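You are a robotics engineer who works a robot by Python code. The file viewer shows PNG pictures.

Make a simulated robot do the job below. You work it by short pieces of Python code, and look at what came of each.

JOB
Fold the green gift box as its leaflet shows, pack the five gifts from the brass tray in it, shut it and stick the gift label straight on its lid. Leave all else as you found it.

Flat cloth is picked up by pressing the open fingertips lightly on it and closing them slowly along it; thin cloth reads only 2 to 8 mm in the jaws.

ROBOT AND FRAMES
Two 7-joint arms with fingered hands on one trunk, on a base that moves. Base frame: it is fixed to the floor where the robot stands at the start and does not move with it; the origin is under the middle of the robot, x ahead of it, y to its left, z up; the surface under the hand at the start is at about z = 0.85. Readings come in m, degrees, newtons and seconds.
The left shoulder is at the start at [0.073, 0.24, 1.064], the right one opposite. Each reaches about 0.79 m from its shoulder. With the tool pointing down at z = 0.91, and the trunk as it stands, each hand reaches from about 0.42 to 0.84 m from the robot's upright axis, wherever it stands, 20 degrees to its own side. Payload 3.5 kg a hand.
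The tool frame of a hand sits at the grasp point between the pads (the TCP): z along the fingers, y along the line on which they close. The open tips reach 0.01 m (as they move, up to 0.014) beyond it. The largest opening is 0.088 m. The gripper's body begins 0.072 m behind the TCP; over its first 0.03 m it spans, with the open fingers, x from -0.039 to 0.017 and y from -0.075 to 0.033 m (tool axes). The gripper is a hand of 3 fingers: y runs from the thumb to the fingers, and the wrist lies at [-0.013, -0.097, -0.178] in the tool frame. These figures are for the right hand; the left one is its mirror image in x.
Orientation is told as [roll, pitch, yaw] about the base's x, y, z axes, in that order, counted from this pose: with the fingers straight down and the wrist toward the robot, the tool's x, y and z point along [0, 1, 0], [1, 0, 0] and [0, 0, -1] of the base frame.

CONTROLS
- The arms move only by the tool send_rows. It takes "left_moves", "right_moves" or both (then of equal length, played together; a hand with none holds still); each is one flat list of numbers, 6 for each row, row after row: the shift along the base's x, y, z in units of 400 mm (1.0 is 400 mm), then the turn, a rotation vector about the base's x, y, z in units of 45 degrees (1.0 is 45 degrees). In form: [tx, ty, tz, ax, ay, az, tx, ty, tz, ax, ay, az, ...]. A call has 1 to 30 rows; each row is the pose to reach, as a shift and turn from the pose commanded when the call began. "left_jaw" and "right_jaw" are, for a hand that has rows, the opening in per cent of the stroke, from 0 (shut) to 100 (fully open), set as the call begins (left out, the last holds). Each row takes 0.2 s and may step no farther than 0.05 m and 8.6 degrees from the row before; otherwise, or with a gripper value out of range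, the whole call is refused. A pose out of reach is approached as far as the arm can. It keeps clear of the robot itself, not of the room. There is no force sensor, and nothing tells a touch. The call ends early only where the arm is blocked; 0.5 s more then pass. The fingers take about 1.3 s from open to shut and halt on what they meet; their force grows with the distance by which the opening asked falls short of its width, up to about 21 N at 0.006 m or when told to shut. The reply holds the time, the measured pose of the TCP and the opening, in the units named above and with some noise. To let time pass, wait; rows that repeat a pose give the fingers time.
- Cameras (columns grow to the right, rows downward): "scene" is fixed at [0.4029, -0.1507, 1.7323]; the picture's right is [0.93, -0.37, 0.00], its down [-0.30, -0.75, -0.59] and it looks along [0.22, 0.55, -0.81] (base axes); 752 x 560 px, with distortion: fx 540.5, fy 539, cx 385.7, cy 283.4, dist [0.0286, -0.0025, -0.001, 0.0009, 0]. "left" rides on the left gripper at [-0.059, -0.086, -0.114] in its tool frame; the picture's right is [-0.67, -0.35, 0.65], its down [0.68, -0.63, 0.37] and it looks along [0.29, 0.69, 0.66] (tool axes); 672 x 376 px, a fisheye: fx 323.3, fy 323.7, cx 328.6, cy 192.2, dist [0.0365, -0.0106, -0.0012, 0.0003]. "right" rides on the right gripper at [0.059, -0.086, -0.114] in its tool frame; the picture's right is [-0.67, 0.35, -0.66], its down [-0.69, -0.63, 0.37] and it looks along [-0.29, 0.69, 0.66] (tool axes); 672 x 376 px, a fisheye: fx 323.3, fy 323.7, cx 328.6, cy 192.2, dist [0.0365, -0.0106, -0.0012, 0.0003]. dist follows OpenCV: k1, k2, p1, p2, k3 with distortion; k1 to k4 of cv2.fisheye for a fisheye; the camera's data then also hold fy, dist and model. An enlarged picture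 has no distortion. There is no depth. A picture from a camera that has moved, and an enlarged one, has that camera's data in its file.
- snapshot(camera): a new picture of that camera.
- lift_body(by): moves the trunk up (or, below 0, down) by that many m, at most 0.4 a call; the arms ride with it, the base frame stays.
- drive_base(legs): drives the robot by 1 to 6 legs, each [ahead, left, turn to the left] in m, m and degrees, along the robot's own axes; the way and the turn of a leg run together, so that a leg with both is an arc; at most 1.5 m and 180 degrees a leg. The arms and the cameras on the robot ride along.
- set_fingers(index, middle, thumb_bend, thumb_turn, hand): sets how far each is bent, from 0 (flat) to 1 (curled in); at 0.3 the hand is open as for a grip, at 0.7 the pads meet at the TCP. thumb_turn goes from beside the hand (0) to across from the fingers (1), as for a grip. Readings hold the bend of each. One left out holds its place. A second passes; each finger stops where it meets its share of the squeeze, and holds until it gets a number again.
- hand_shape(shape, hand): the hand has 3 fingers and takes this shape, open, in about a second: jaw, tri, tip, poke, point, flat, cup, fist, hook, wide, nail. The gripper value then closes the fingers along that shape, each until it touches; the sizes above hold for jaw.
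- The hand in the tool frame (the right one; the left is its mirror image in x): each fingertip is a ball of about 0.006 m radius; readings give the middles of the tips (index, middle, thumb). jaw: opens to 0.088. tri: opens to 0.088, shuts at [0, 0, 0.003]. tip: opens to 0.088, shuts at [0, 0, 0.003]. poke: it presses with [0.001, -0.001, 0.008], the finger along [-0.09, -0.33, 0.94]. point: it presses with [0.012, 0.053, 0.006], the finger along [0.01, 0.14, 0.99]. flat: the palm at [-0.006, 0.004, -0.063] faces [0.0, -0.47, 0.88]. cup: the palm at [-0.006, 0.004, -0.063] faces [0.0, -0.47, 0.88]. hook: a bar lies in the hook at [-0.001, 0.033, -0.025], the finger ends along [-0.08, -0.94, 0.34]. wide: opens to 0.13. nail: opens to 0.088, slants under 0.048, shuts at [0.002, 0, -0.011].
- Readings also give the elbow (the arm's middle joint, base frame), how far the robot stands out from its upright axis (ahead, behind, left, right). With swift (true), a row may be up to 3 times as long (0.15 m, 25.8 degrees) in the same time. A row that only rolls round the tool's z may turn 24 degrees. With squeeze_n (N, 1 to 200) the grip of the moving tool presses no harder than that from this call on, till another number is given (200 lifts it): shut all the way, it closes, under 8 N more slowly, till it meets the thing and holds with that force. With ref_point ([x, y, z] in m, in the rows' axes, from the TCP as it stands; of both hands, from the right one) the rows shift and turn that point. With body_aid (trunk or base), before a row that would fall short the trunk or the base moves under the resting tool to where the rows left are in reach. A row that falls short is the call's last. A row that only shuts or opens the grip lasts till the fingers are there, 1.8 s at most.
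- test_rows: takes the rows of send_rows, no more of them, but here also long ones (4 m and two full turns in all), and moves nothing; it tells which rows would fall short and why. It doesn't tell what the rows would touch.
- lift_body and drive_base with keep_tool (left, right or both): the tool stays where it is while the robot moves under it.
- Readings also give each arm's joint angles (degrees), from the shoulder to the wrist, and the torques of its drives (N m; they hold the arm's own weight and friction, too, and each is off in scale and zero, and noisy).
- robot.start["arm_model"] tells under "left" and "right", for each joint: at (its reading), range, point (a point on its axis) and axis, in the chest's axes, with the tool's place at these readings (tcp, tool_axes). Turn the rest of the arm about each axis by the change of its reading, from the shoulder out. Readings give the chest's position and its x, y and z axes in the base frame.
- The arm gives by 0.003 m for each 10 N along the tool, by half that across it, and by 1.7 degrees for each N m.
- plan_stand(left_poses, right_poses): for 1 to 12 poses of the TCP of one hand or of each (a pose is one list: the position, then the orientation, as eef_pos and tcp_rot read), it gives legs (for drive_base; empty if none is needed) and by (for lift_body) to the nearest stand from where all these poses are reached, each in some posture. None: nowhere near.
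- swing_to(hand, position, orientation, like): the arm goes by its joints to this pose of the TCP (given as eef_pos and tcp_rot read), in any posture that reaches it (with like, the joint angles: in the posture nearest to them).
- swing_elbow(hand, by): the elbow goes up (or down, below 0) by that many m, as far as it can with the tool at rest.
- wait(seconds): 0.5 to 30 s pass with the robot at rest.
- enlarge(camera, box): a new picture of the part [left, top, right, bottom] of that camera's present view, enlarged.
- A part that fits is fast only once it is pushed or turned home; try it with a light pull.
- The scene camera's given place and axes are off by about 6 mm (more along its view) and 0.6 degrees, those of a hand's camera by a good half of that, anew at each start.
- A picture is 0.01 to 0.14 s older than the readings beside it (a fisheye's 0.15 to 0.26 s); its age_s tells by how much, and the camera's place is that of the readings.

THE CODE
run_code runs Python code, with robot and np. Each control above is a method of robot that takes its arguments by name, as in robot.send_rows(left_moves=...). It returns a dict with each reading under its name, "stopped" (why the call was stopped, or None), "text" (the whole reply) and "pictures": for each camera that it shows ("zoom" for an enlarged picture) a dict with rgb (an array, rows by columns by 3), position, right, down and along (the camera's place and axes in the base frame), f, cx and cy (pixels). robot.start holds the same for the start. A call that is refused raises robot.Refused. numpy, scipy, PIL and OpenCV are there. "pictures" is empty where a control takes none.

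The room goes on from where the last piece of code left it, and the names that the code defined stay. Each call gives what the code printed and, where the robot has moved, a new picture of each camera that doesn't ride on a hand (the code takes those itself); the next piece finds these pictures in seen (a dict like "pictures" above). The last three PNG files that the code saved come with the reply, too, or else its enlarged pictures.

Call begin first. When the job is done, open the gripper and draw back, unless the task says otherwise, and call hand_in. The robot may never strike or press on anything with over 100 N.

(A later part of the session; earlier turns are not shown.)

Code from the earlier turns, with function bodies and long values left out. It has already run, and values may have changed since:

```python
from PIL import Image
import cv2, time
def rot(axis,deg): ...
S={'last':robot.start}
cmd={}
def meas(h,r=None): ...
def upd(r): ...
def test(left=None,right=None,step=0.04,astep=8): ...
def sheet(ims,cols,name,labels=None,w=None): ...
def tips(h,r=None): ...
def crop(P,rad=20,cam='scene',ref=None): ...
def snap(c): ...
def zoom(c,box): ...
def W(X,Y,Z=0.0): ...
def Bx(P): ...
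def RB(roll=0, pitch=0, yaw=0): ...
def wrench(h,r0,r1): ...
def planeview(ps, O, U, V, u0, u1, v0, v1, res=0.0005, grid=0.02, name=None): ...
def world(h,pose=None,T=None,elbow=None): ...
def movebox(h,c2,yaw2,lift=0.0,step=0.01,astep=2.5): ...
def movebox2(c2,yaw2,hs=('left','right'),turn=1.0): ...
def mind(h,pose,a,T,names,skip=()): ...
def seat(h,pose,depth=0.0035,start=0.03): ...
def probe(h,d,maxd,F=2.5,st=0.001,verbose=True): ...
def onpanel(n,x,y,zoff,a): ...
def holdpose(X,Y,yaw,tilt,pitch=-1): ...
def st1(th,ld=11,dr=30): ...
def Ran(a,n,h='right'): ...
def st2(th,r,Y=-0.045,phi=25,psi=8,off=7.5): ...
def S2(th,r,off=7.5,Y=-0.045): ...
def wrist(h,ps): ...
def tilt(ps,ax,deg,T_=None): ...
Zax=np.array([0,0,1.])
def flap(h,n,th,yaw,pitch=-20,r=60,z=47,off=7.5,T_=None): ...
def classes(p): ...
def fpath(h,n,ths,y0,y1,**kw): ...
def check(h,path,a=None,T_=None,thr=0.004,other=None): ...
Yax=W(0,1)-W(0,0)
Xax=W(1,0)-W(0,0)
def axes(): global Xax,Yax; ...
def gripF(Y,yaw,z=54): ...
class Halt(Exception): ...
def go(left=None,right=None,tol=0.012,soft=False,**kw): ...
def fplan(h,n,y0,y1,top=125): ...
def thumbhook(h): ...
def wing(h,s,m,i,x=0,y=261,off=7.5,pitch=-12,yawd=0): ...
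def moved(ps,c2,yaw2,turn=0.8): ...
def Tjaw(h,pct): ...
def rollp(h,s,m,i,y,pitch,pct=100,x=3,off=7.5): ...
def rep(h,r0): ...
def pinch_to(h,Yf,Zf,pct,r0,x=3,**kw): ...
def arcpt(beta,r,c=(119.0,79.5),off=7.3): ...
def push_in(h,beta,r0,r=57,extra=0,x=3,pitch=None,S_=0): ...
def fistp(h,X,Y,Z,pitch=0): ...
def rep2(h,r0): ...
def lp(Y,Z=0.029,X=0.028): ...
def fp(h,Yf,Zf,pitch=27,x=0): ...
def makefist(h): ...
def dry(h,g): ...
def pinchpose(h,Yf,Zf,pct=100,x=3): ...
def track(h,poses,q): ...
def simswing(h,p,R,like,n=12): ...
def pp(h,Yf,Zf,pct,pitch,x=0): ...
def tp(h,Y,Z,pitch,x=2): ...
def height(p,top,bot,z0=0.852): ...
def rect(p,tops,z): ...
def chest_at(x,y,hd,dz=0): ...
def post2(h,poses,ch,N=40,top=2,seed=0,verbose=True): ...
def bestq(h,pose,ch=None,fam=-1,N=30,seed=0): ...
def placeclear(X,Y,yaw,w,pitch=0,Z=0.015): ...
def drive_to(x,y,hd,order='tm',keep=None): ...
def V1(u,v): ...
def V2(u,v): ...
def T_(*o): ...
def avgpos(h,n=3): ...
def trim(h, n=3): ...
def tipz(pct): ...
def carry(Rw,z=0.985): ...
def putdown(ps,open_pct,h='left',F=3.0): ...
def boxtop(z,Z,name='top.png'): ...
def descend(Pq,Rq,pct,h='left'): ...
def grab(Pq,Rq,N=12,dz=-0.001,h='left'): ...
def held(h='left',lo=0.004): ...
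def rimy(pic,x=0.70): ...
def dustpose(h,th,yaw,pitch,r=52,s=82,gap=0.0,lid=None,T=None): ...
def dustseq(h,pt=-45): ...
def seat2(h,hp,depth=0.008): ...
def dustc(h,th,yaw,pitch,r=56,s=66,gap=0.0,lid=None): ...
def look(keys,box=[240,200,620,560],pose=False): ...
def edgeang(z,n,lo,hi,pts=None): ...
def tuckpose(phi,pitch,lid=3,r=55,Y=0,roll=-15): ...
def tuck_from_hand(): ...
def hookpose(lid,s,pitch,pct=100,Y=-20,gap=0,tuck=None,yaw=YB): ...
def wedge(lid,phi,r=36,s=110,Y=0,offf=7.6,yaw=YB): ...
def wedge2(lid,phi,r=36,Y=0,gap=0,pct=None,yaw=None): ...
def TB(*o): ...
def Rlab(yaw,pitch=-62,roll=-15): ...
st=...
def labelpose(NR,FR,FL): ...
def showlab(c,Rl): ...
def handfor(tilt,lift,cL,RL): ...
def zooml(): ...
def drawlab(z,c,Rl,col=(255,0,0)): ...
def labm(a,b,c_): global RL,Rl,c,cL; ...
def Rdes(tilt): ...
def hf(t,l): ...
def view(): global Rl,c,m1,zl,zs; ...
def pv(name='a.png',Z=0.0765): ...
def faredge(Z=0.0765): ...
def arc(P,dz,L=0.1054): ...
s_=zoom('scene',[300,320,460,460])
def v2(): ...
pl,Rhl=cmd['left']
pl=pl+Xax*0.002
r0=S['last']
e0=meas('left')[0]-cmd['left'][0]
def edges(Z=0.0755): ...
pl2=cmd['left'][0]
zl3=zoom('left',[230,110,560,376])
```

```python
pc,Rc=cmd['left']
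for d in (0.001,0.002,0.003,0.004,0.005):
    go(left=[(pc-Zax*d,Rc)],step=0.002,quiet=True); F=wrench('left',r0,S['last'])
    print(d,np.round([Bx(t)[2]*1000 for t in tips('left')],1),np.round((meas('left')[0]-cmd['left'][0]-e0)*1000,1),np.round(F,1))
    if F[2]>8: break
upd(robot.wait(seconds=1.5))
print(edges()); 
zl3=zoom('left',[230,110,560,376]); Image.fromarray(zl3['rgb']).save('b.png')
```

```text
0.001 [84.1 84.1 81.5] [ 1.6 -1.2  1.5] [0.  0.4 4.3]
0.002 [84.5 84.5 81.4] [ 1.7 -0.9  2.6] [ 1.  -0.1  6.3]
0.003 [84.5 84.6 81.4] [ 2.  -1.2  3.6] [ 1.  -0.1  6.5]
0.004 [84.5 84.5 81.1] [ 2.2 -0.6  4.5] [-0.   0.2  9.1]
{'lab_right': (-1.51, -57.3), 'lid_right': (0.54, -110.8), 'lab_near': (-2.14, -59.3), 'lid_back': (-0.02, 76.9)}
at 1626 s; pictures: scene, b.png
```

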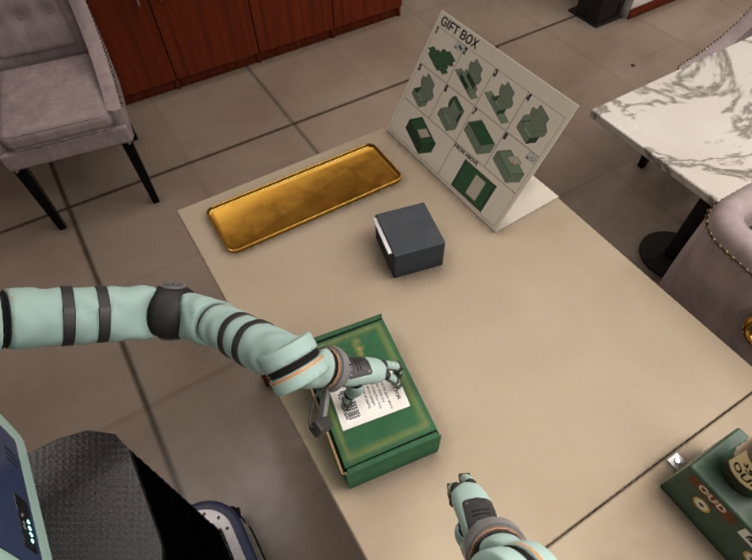

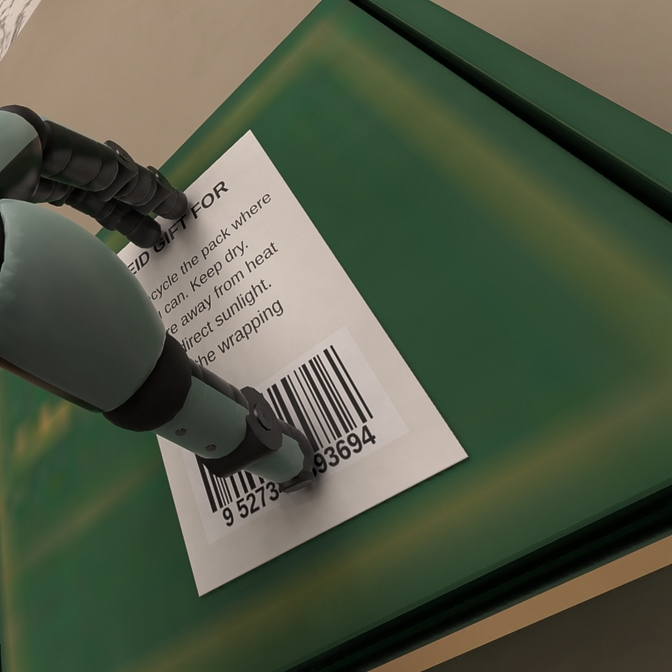

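```python
Rp=rot([0,0,1],3.0)@Rhl
zc=cmd['left'][0][2]   # commanded height that gave 9 N
def pressat(X,Y,j):
    p=cmd['left'][0].copy(); p[2]=zc+0.014
    go(left=[(p,Rp)],step=0.005,quiet=True)
    q_=W(X,Y,0); q_[2]=zc+0.014
    go(left=[(q_,Rp),(q_,Rp),(q_,Rp)],left_jaw=j,step=0.015,quiet=True)
    e=meas('left')[0]-cmd['left'][0]; rr=S['last']; zt=np.array([Bx(t)[2] for t in tips('left')])
    d=min(zt[0]-0.0842,zt[1]-0.0842,zt[2]-0.0825)
    q2=q_-np.array([e[0],e[1],0])
    for ex in (0.001,0.003,0.004,0.005,0.006,0.007,0.008):
        go(left=[(q2-Zax*(d+ex),Rp)],step=0.004,quiet=True); F=wrench('left',rr,S['last'])
        if F[2]>6.5: break
    upd(robot.wait(seconds=0.7))
    print((X,Y,j),ex,np.round([Bx(t)*1000 for t in tips('left')]).tolist(),np.round(F,1))
for X,Y,j in ((0,-0.043,88),(-0.001,0.004,88),(-0.001,0.004,45),(-0.001,-0.020,45),(-0.001,-0.043,45)):
    pressat(X,Y,j)
print(edges())
```

```text
(0, -0.043, 88) 0.004 [[44.0, -49.0, 85.0], [44.0, -34.0, 84.0], [-48.0, -44.0, 81.0]] [2.8 0.1 8.4]
(-0.001, 0.004, 88) 0.004 [[44.0, 1.0, 84.0], [42.0, 16.0, 85.0], [-47.0, 6.0, 81.0]] [-2.   1.8  7.3]
(-0.001, 0.004, 45) 0.006 [[25.0, -1.0, 83.0], [27.0, 13.0, 83.0], [-26.0, 4.0, 81.0]] [-0.6  0.4 11.4]
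(-0.001, -0.02, 45) 0.005 [[25.0, -25.0, 84.0], [25.0, -11.0, 85.0], [-27.0, -20.0, 83.0]] [ 1.2 -1.5  8.9]
(-0.001, -0.043, 45) 0.003 [[26.0, -49.0, 86.0], [26.0, -35.0, 85.0], [-27.0, -45.0, 84.0]] [-0.5  1.1  9.2]
{'lab_right': (-1.47, -57.3), 'lid_right': (0.54, -110.8), 'lab_near': (-2.17, -59.4), 'lid_back': (-0.11, 76.8)}
at 1652 s; pictures: scene, 1902_zoom.png
```

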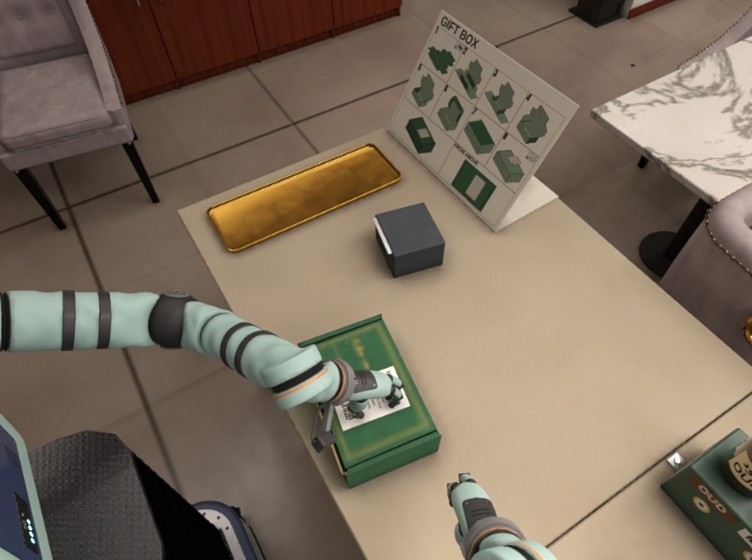

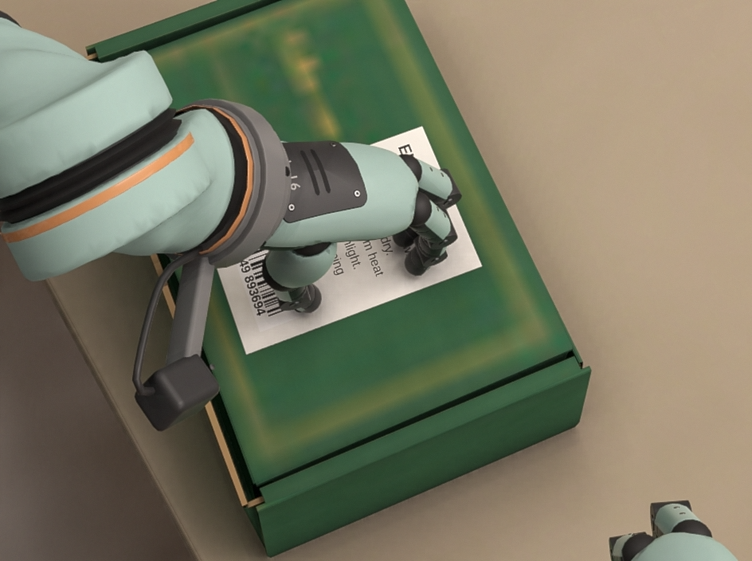

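```python
for X,Y,j in ((-0.001,-0.043,8),(-0.001,0.004,8),(-0.001,-0.020,8)):
    pressat(X,Y,j)
p=cmd['left'][0].copy(); p[2]=zc+0.02
go(left=[(p,Rp)],step=0.005,quiet=True)
go(left=[(W(-0.01,0.03,0.135),Rp)],left_jaw=100,step=0.015)
print(edges())
l_=snap('left'); Image.fromarray(l_['rgb']).resize((1344,752)).save('a.png')
za=crop(W(-0.058,-0.02,0.075),rad=70,cam='left'); Image.fromarray(za['rgb']).save('b.png')
```

```text
(-0.001, -0.043, 8) 0.004 [[9.0, -48.0, 83.0], [10.0, -35.0, 83.0], [-11.0, -43.0, 84.0]] [ 1.4 -0.6  7.3]
(-0.001, 0.004, 8) 0.004 [[11.0, -1.0, 85.0], [10.0, 12.0, 85.0], [-11.0, 4.0, 85.0]] [0.5 0.1 6.8]
(-0.001, -0.02, 8) 0.005 [[10.0, -26.0, 83.0], [9.0, -13.0, 83.0], [-11.0, -22.0, 83.0]] [ 0.2 -0.8  6.6]
left pos [0.5004 0.2391 0.9832] rpy [ 0.4 -1.2  2. ] err mm [-0.8  0.8 -1.8] deg 0.4 w 0.0809 q [  69   19  -39   96  164  124 -171] el [0.26 0.46 1.03]
{'lab_right': (-1.42, -57.3), 'lid_right': (0.53, -110.8), 'lab_near': (-2.14, -59.4), 'lid_back': (-0.11, 76.8)}
at 1671 s; pictures: scene, a.png, b.png
```

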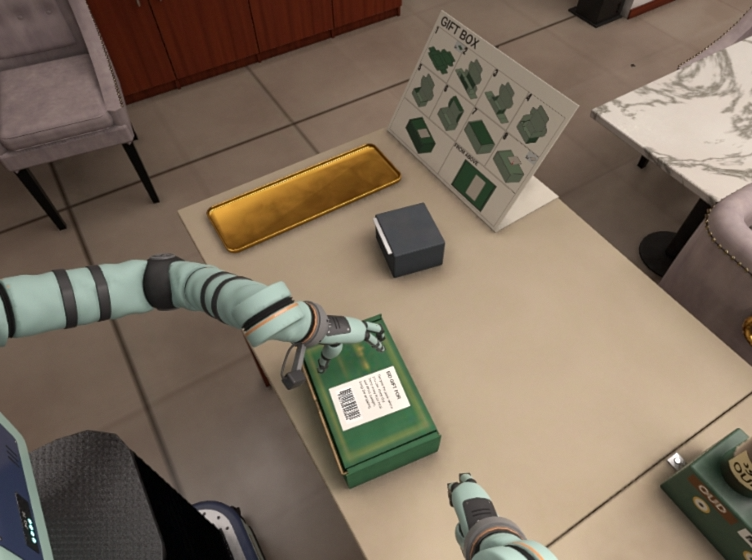

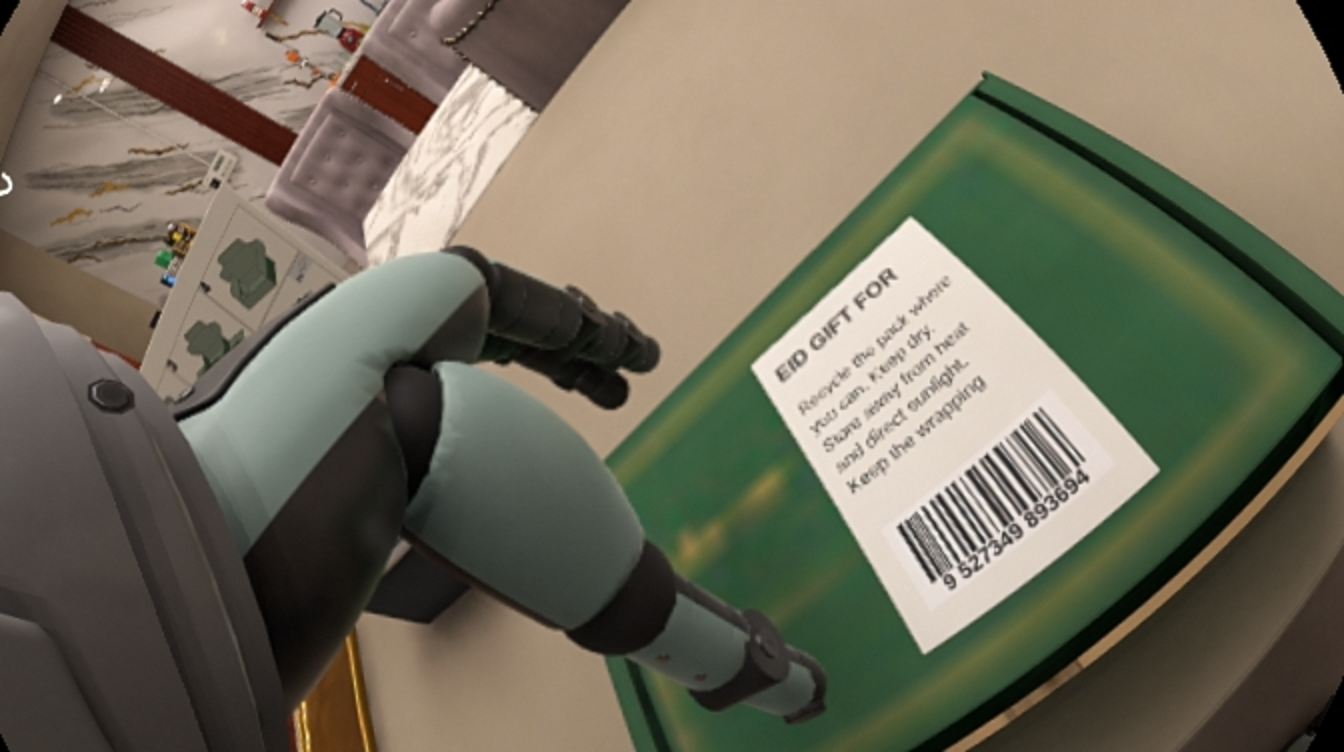

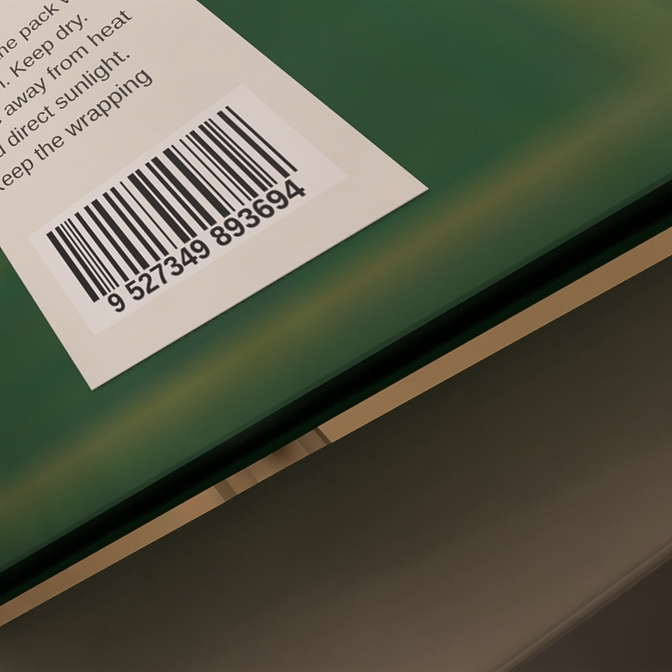

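```python
pL=[(W(-0.06,0.10,0.19),RB(0,-8,-5)),(W(-0.10,0.17,0.22),RB(0,-15,-10))]
pR=[(W(-0.03,-0.31,0.21),RB(0,0,62))]
check('left',pL,other=world('right')); check('right',pR,other=world('left')); print(test(left=pL)); print(test(right=pR))
go(left=pL,step=0.025,astep=5); go(right=pR,right_jaw=100,squeeze_n=20,step=0.025,astep=5)
upd(robot.wait(seconds=5))
print(edges())
s_=snap('scene'); st=robot.start['pictures']['scene']
sheet([st['rgb'],s_['rgb']],2,'a.png',w=940)
zb=zoom('scene',[280,305,460,495]); Image.fromarray(zb['rgb']).save('b.png'); pv('c.png',0.0755)
```

```text
check clear
check clear
left hand would fall short: row 1, 2, 3, 4, 5, 6 (row 1: joint 5, 7 at its end (1 is at the shoulder); short by 0.012 m and 1.0 degrees; another posture of the arm reaches the last pose; with body_aid the robot looks for a place from which the rows are in reach)
left fingertips at the last pose, as now bent (base frame): [[0.458, 0.365, 1.08], [0.461, 0.379, 1.079], [0.362, 0.385, 1.054]]
every row is in reach
right fingertips at the last pose, as now bent (base frame): [[0.494, -0.076, 1.056], [0.507, -0.082, 1.057], [0.475, -0.125, 1.058]]
left pos [0.4931 0.2507 0.9931] rpy [ 0.4 -2.8  1. ] err mm [  84.4 -126.   -76.9] deg 15.8 w 0.0809 q [  68   22  -39  101  164  125 -172] el [0.25 0.48 1.03]
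SHORT ['left'] ['left hand out of reach, approached as far as the arm can: row 2 (row 2: joint 5, 7 at its end (1 is at the shoulder); short by 0.022 m and 2.0 degrees)']
left pos [0.4931 0.2507 0.9931] rpy [ 0.4 -2.8  1. ] err mm [  84.4 -126.   -76.9] deg 15.8 w 0.0809 q [  68   22  -39  101  164  125 -172] el [0.25 0.48 1.03]
Traceback (most recent call last):
  File "code264", line 4, in <module>
    go(left=pL,step=0.025,astep=5); go(right=pR,right_jaw=100,squeeze_n=20,step=0.025,astep=5)
    ~~^^^^^^^^^^^^^^^^^^^^^^^^^^^^
  File "code62", line 11, in go
    if not soft: raise Halt('move fell short')
                 ^^^^^^^^^^^^^^^^^^^^^^^^^^^^^
Halt: move fell short
at 1674 s; pictures: scene
```

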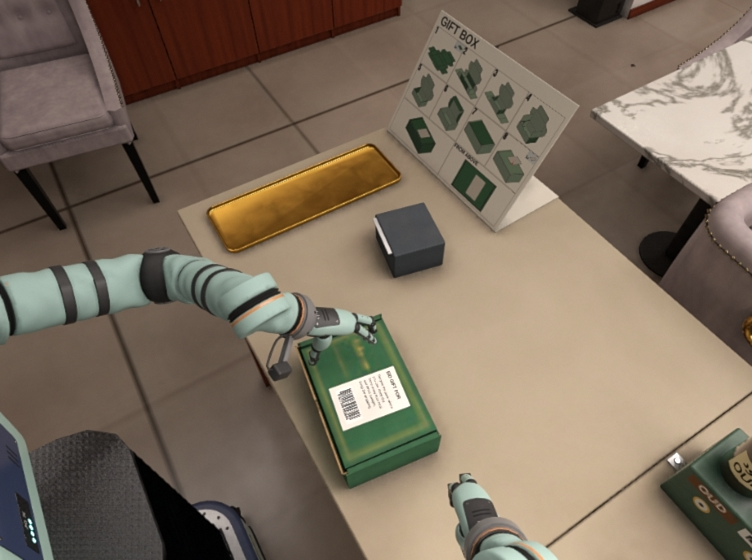

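```python
pL=[(W(-0.025,0.03,0.17),RB(0,-18,4)),(W(-0.06,0.05,0.21),RB(-10,-42,6)),(W(-0.09,0.13,0.24),RB(-20,-60,10))]
check('left',pL,other=world('right')); t_=test(left=pL); print(t_)
```

```text
check clear
every row is in reach
left fingertips at the last pose, as now bent (base frame): [[0.444, 0.337, 1.134], [0.447, 0.351, 1.131], [0.395, 0.333, 1.047]]
at 1676 s; pictures: scene
```

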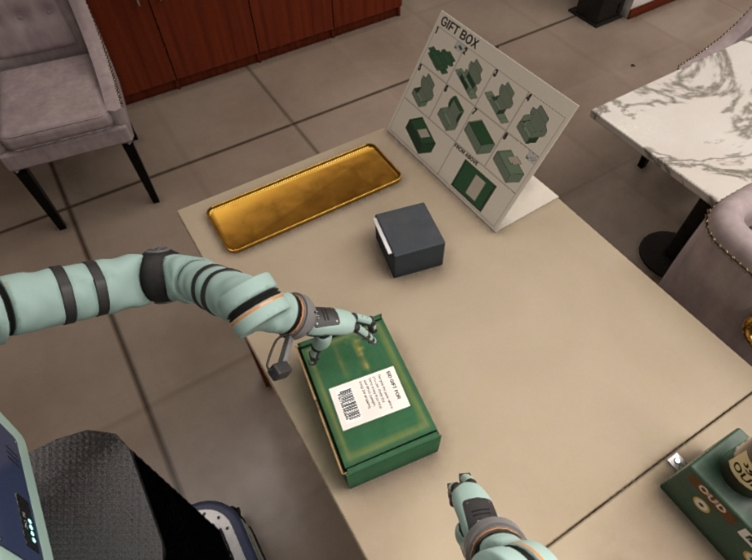

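```python
go(left=pL,step=0.025,astep=5); go(right=pR,right_jaw=100,squeeze_n=20,step=0.025,astep=5)
upd(robot.wait(seconds=6))
print(edges())
s_=snap('scene'); st=robot.start['pictures']['scene']
sheet([st['rgb'],s_['rgb']],2,'a.png',w=940)
zb=zoom('scene',[280,305,460,495]); Image.fromarray(zb['rgb']).save('b.png'); pv('c.png',0.0755)
```

```text
left pos [0.4171 0.3385 1.0906] rpy [-20.5 -59.8  11.2] err mm [-2.3  1.6  0.6] deg 0.4 w 0.0809 q [  34   43  -33  142  140   73 -131] el [0.1  0.6  0.96]
right pos [ 0.4848 -0.1012  1.0621] rpy [ 0.   0.2 63.1] err mm [-2.3  0.8  2.1] deg 0.2 w 0.0816 q [ 47  90 -23 103 137 -82  -4] el [ 0.21 -0.34  1.17]
{'lab_right': (-1.42, -57.3), 'lid_right': (0.54, -110.8), 'lab_near': (-2.15, -59.4), 'lid_back': (-0.11, 76.8)}
at 1692 s; pictures: scene, a.png, b.png, c.png
```

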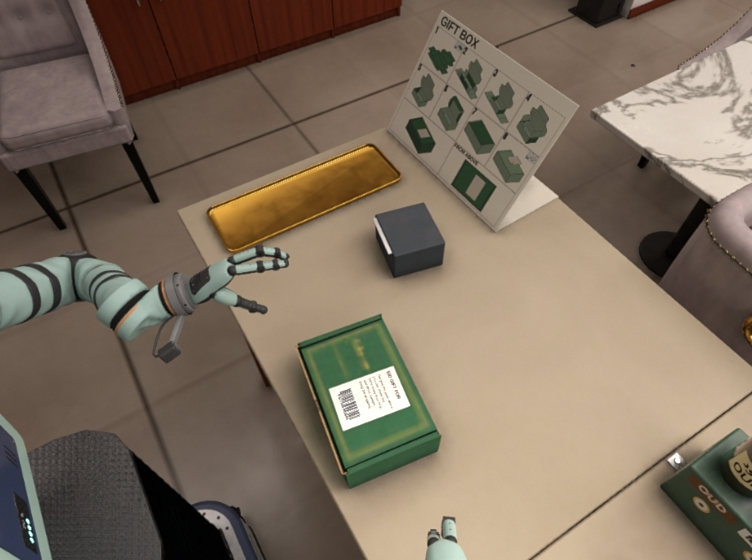

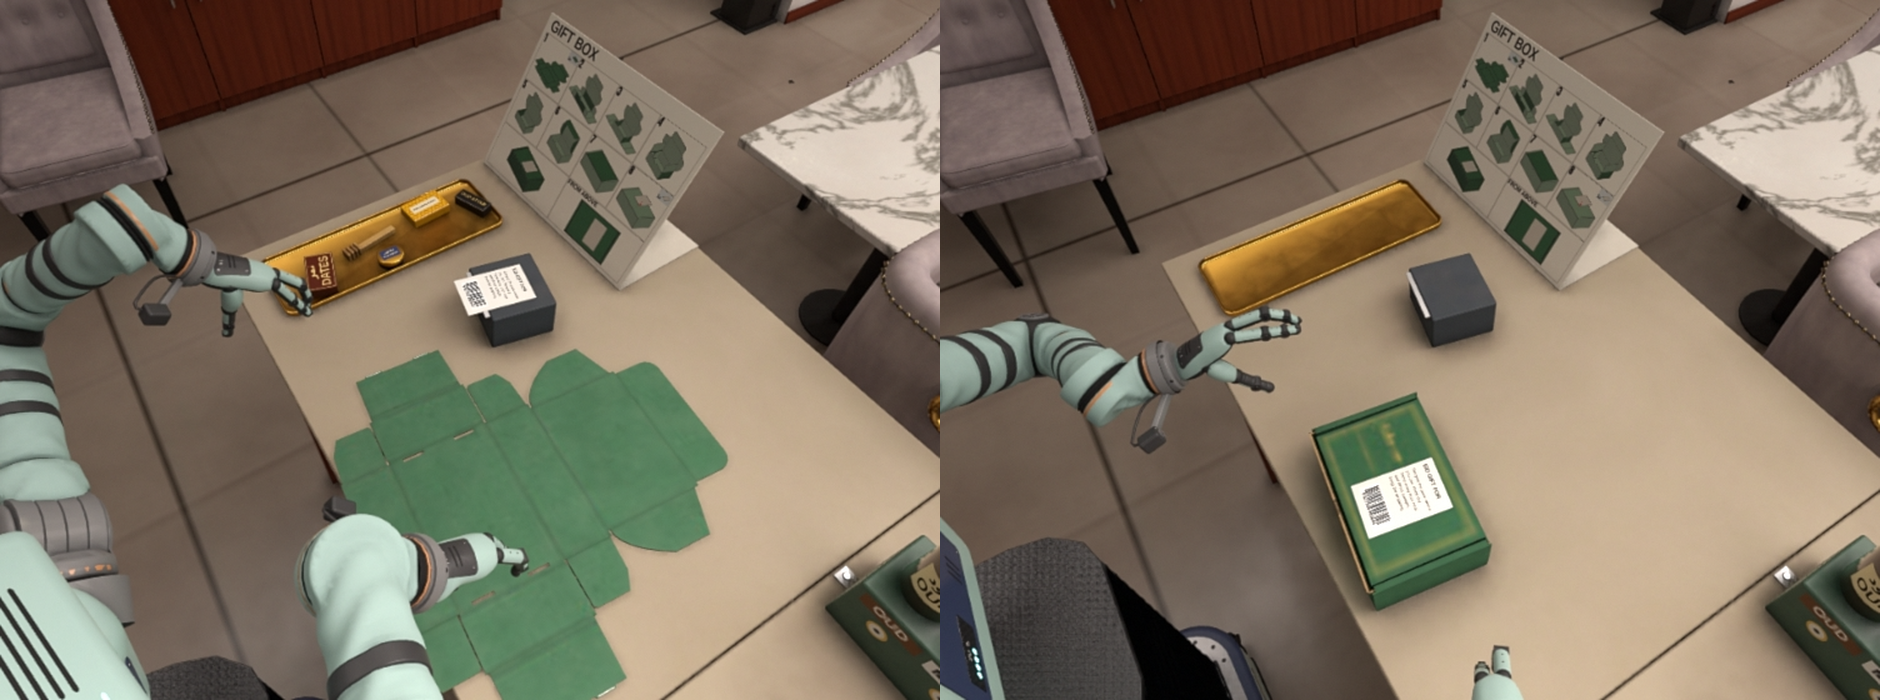

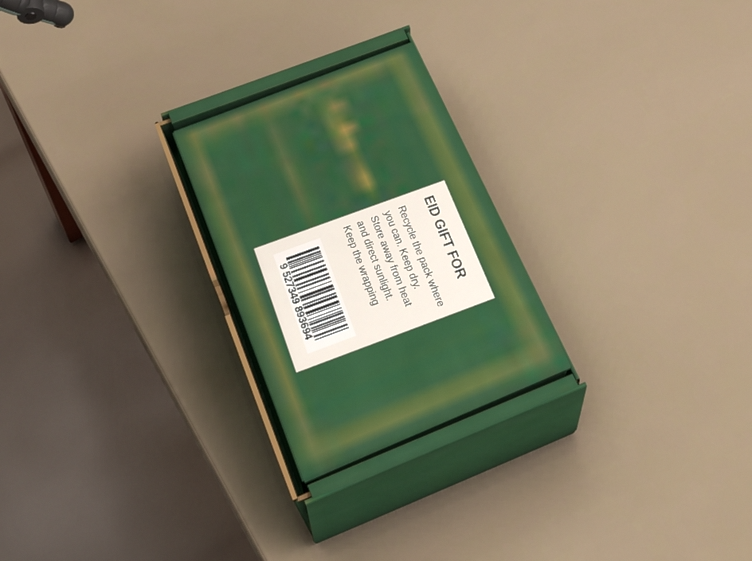

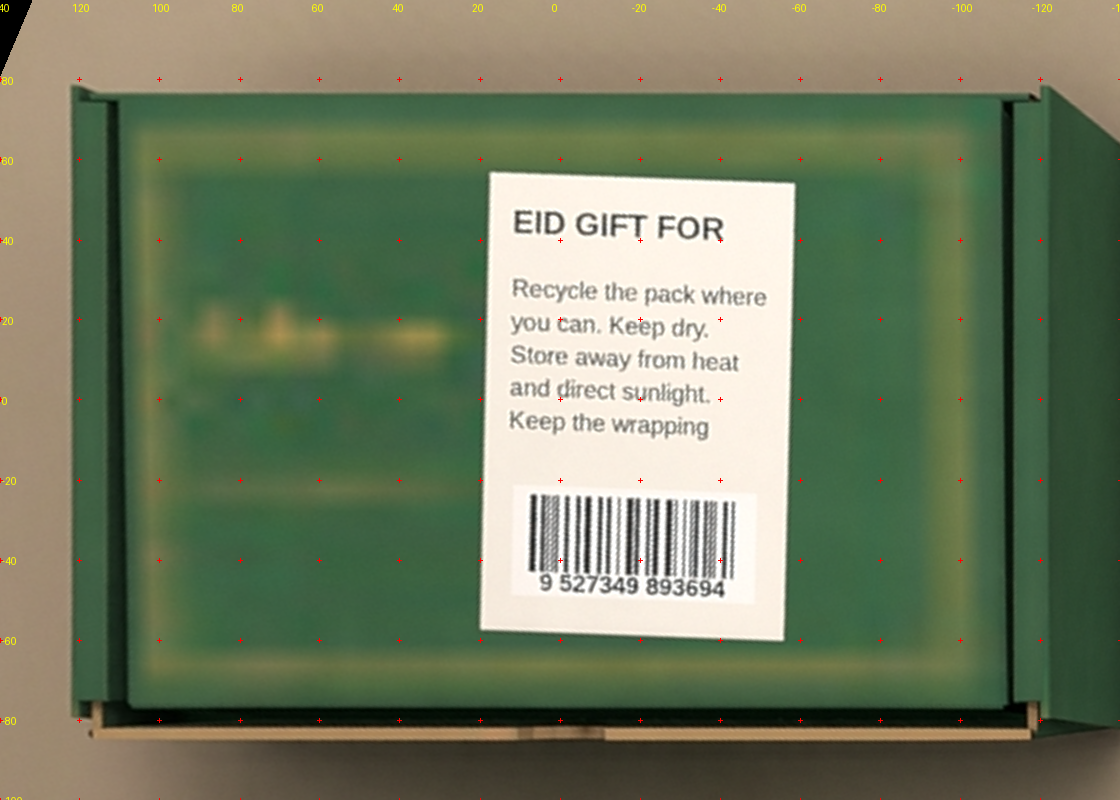

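Request:
hand_in()

```text
Handed in.
```

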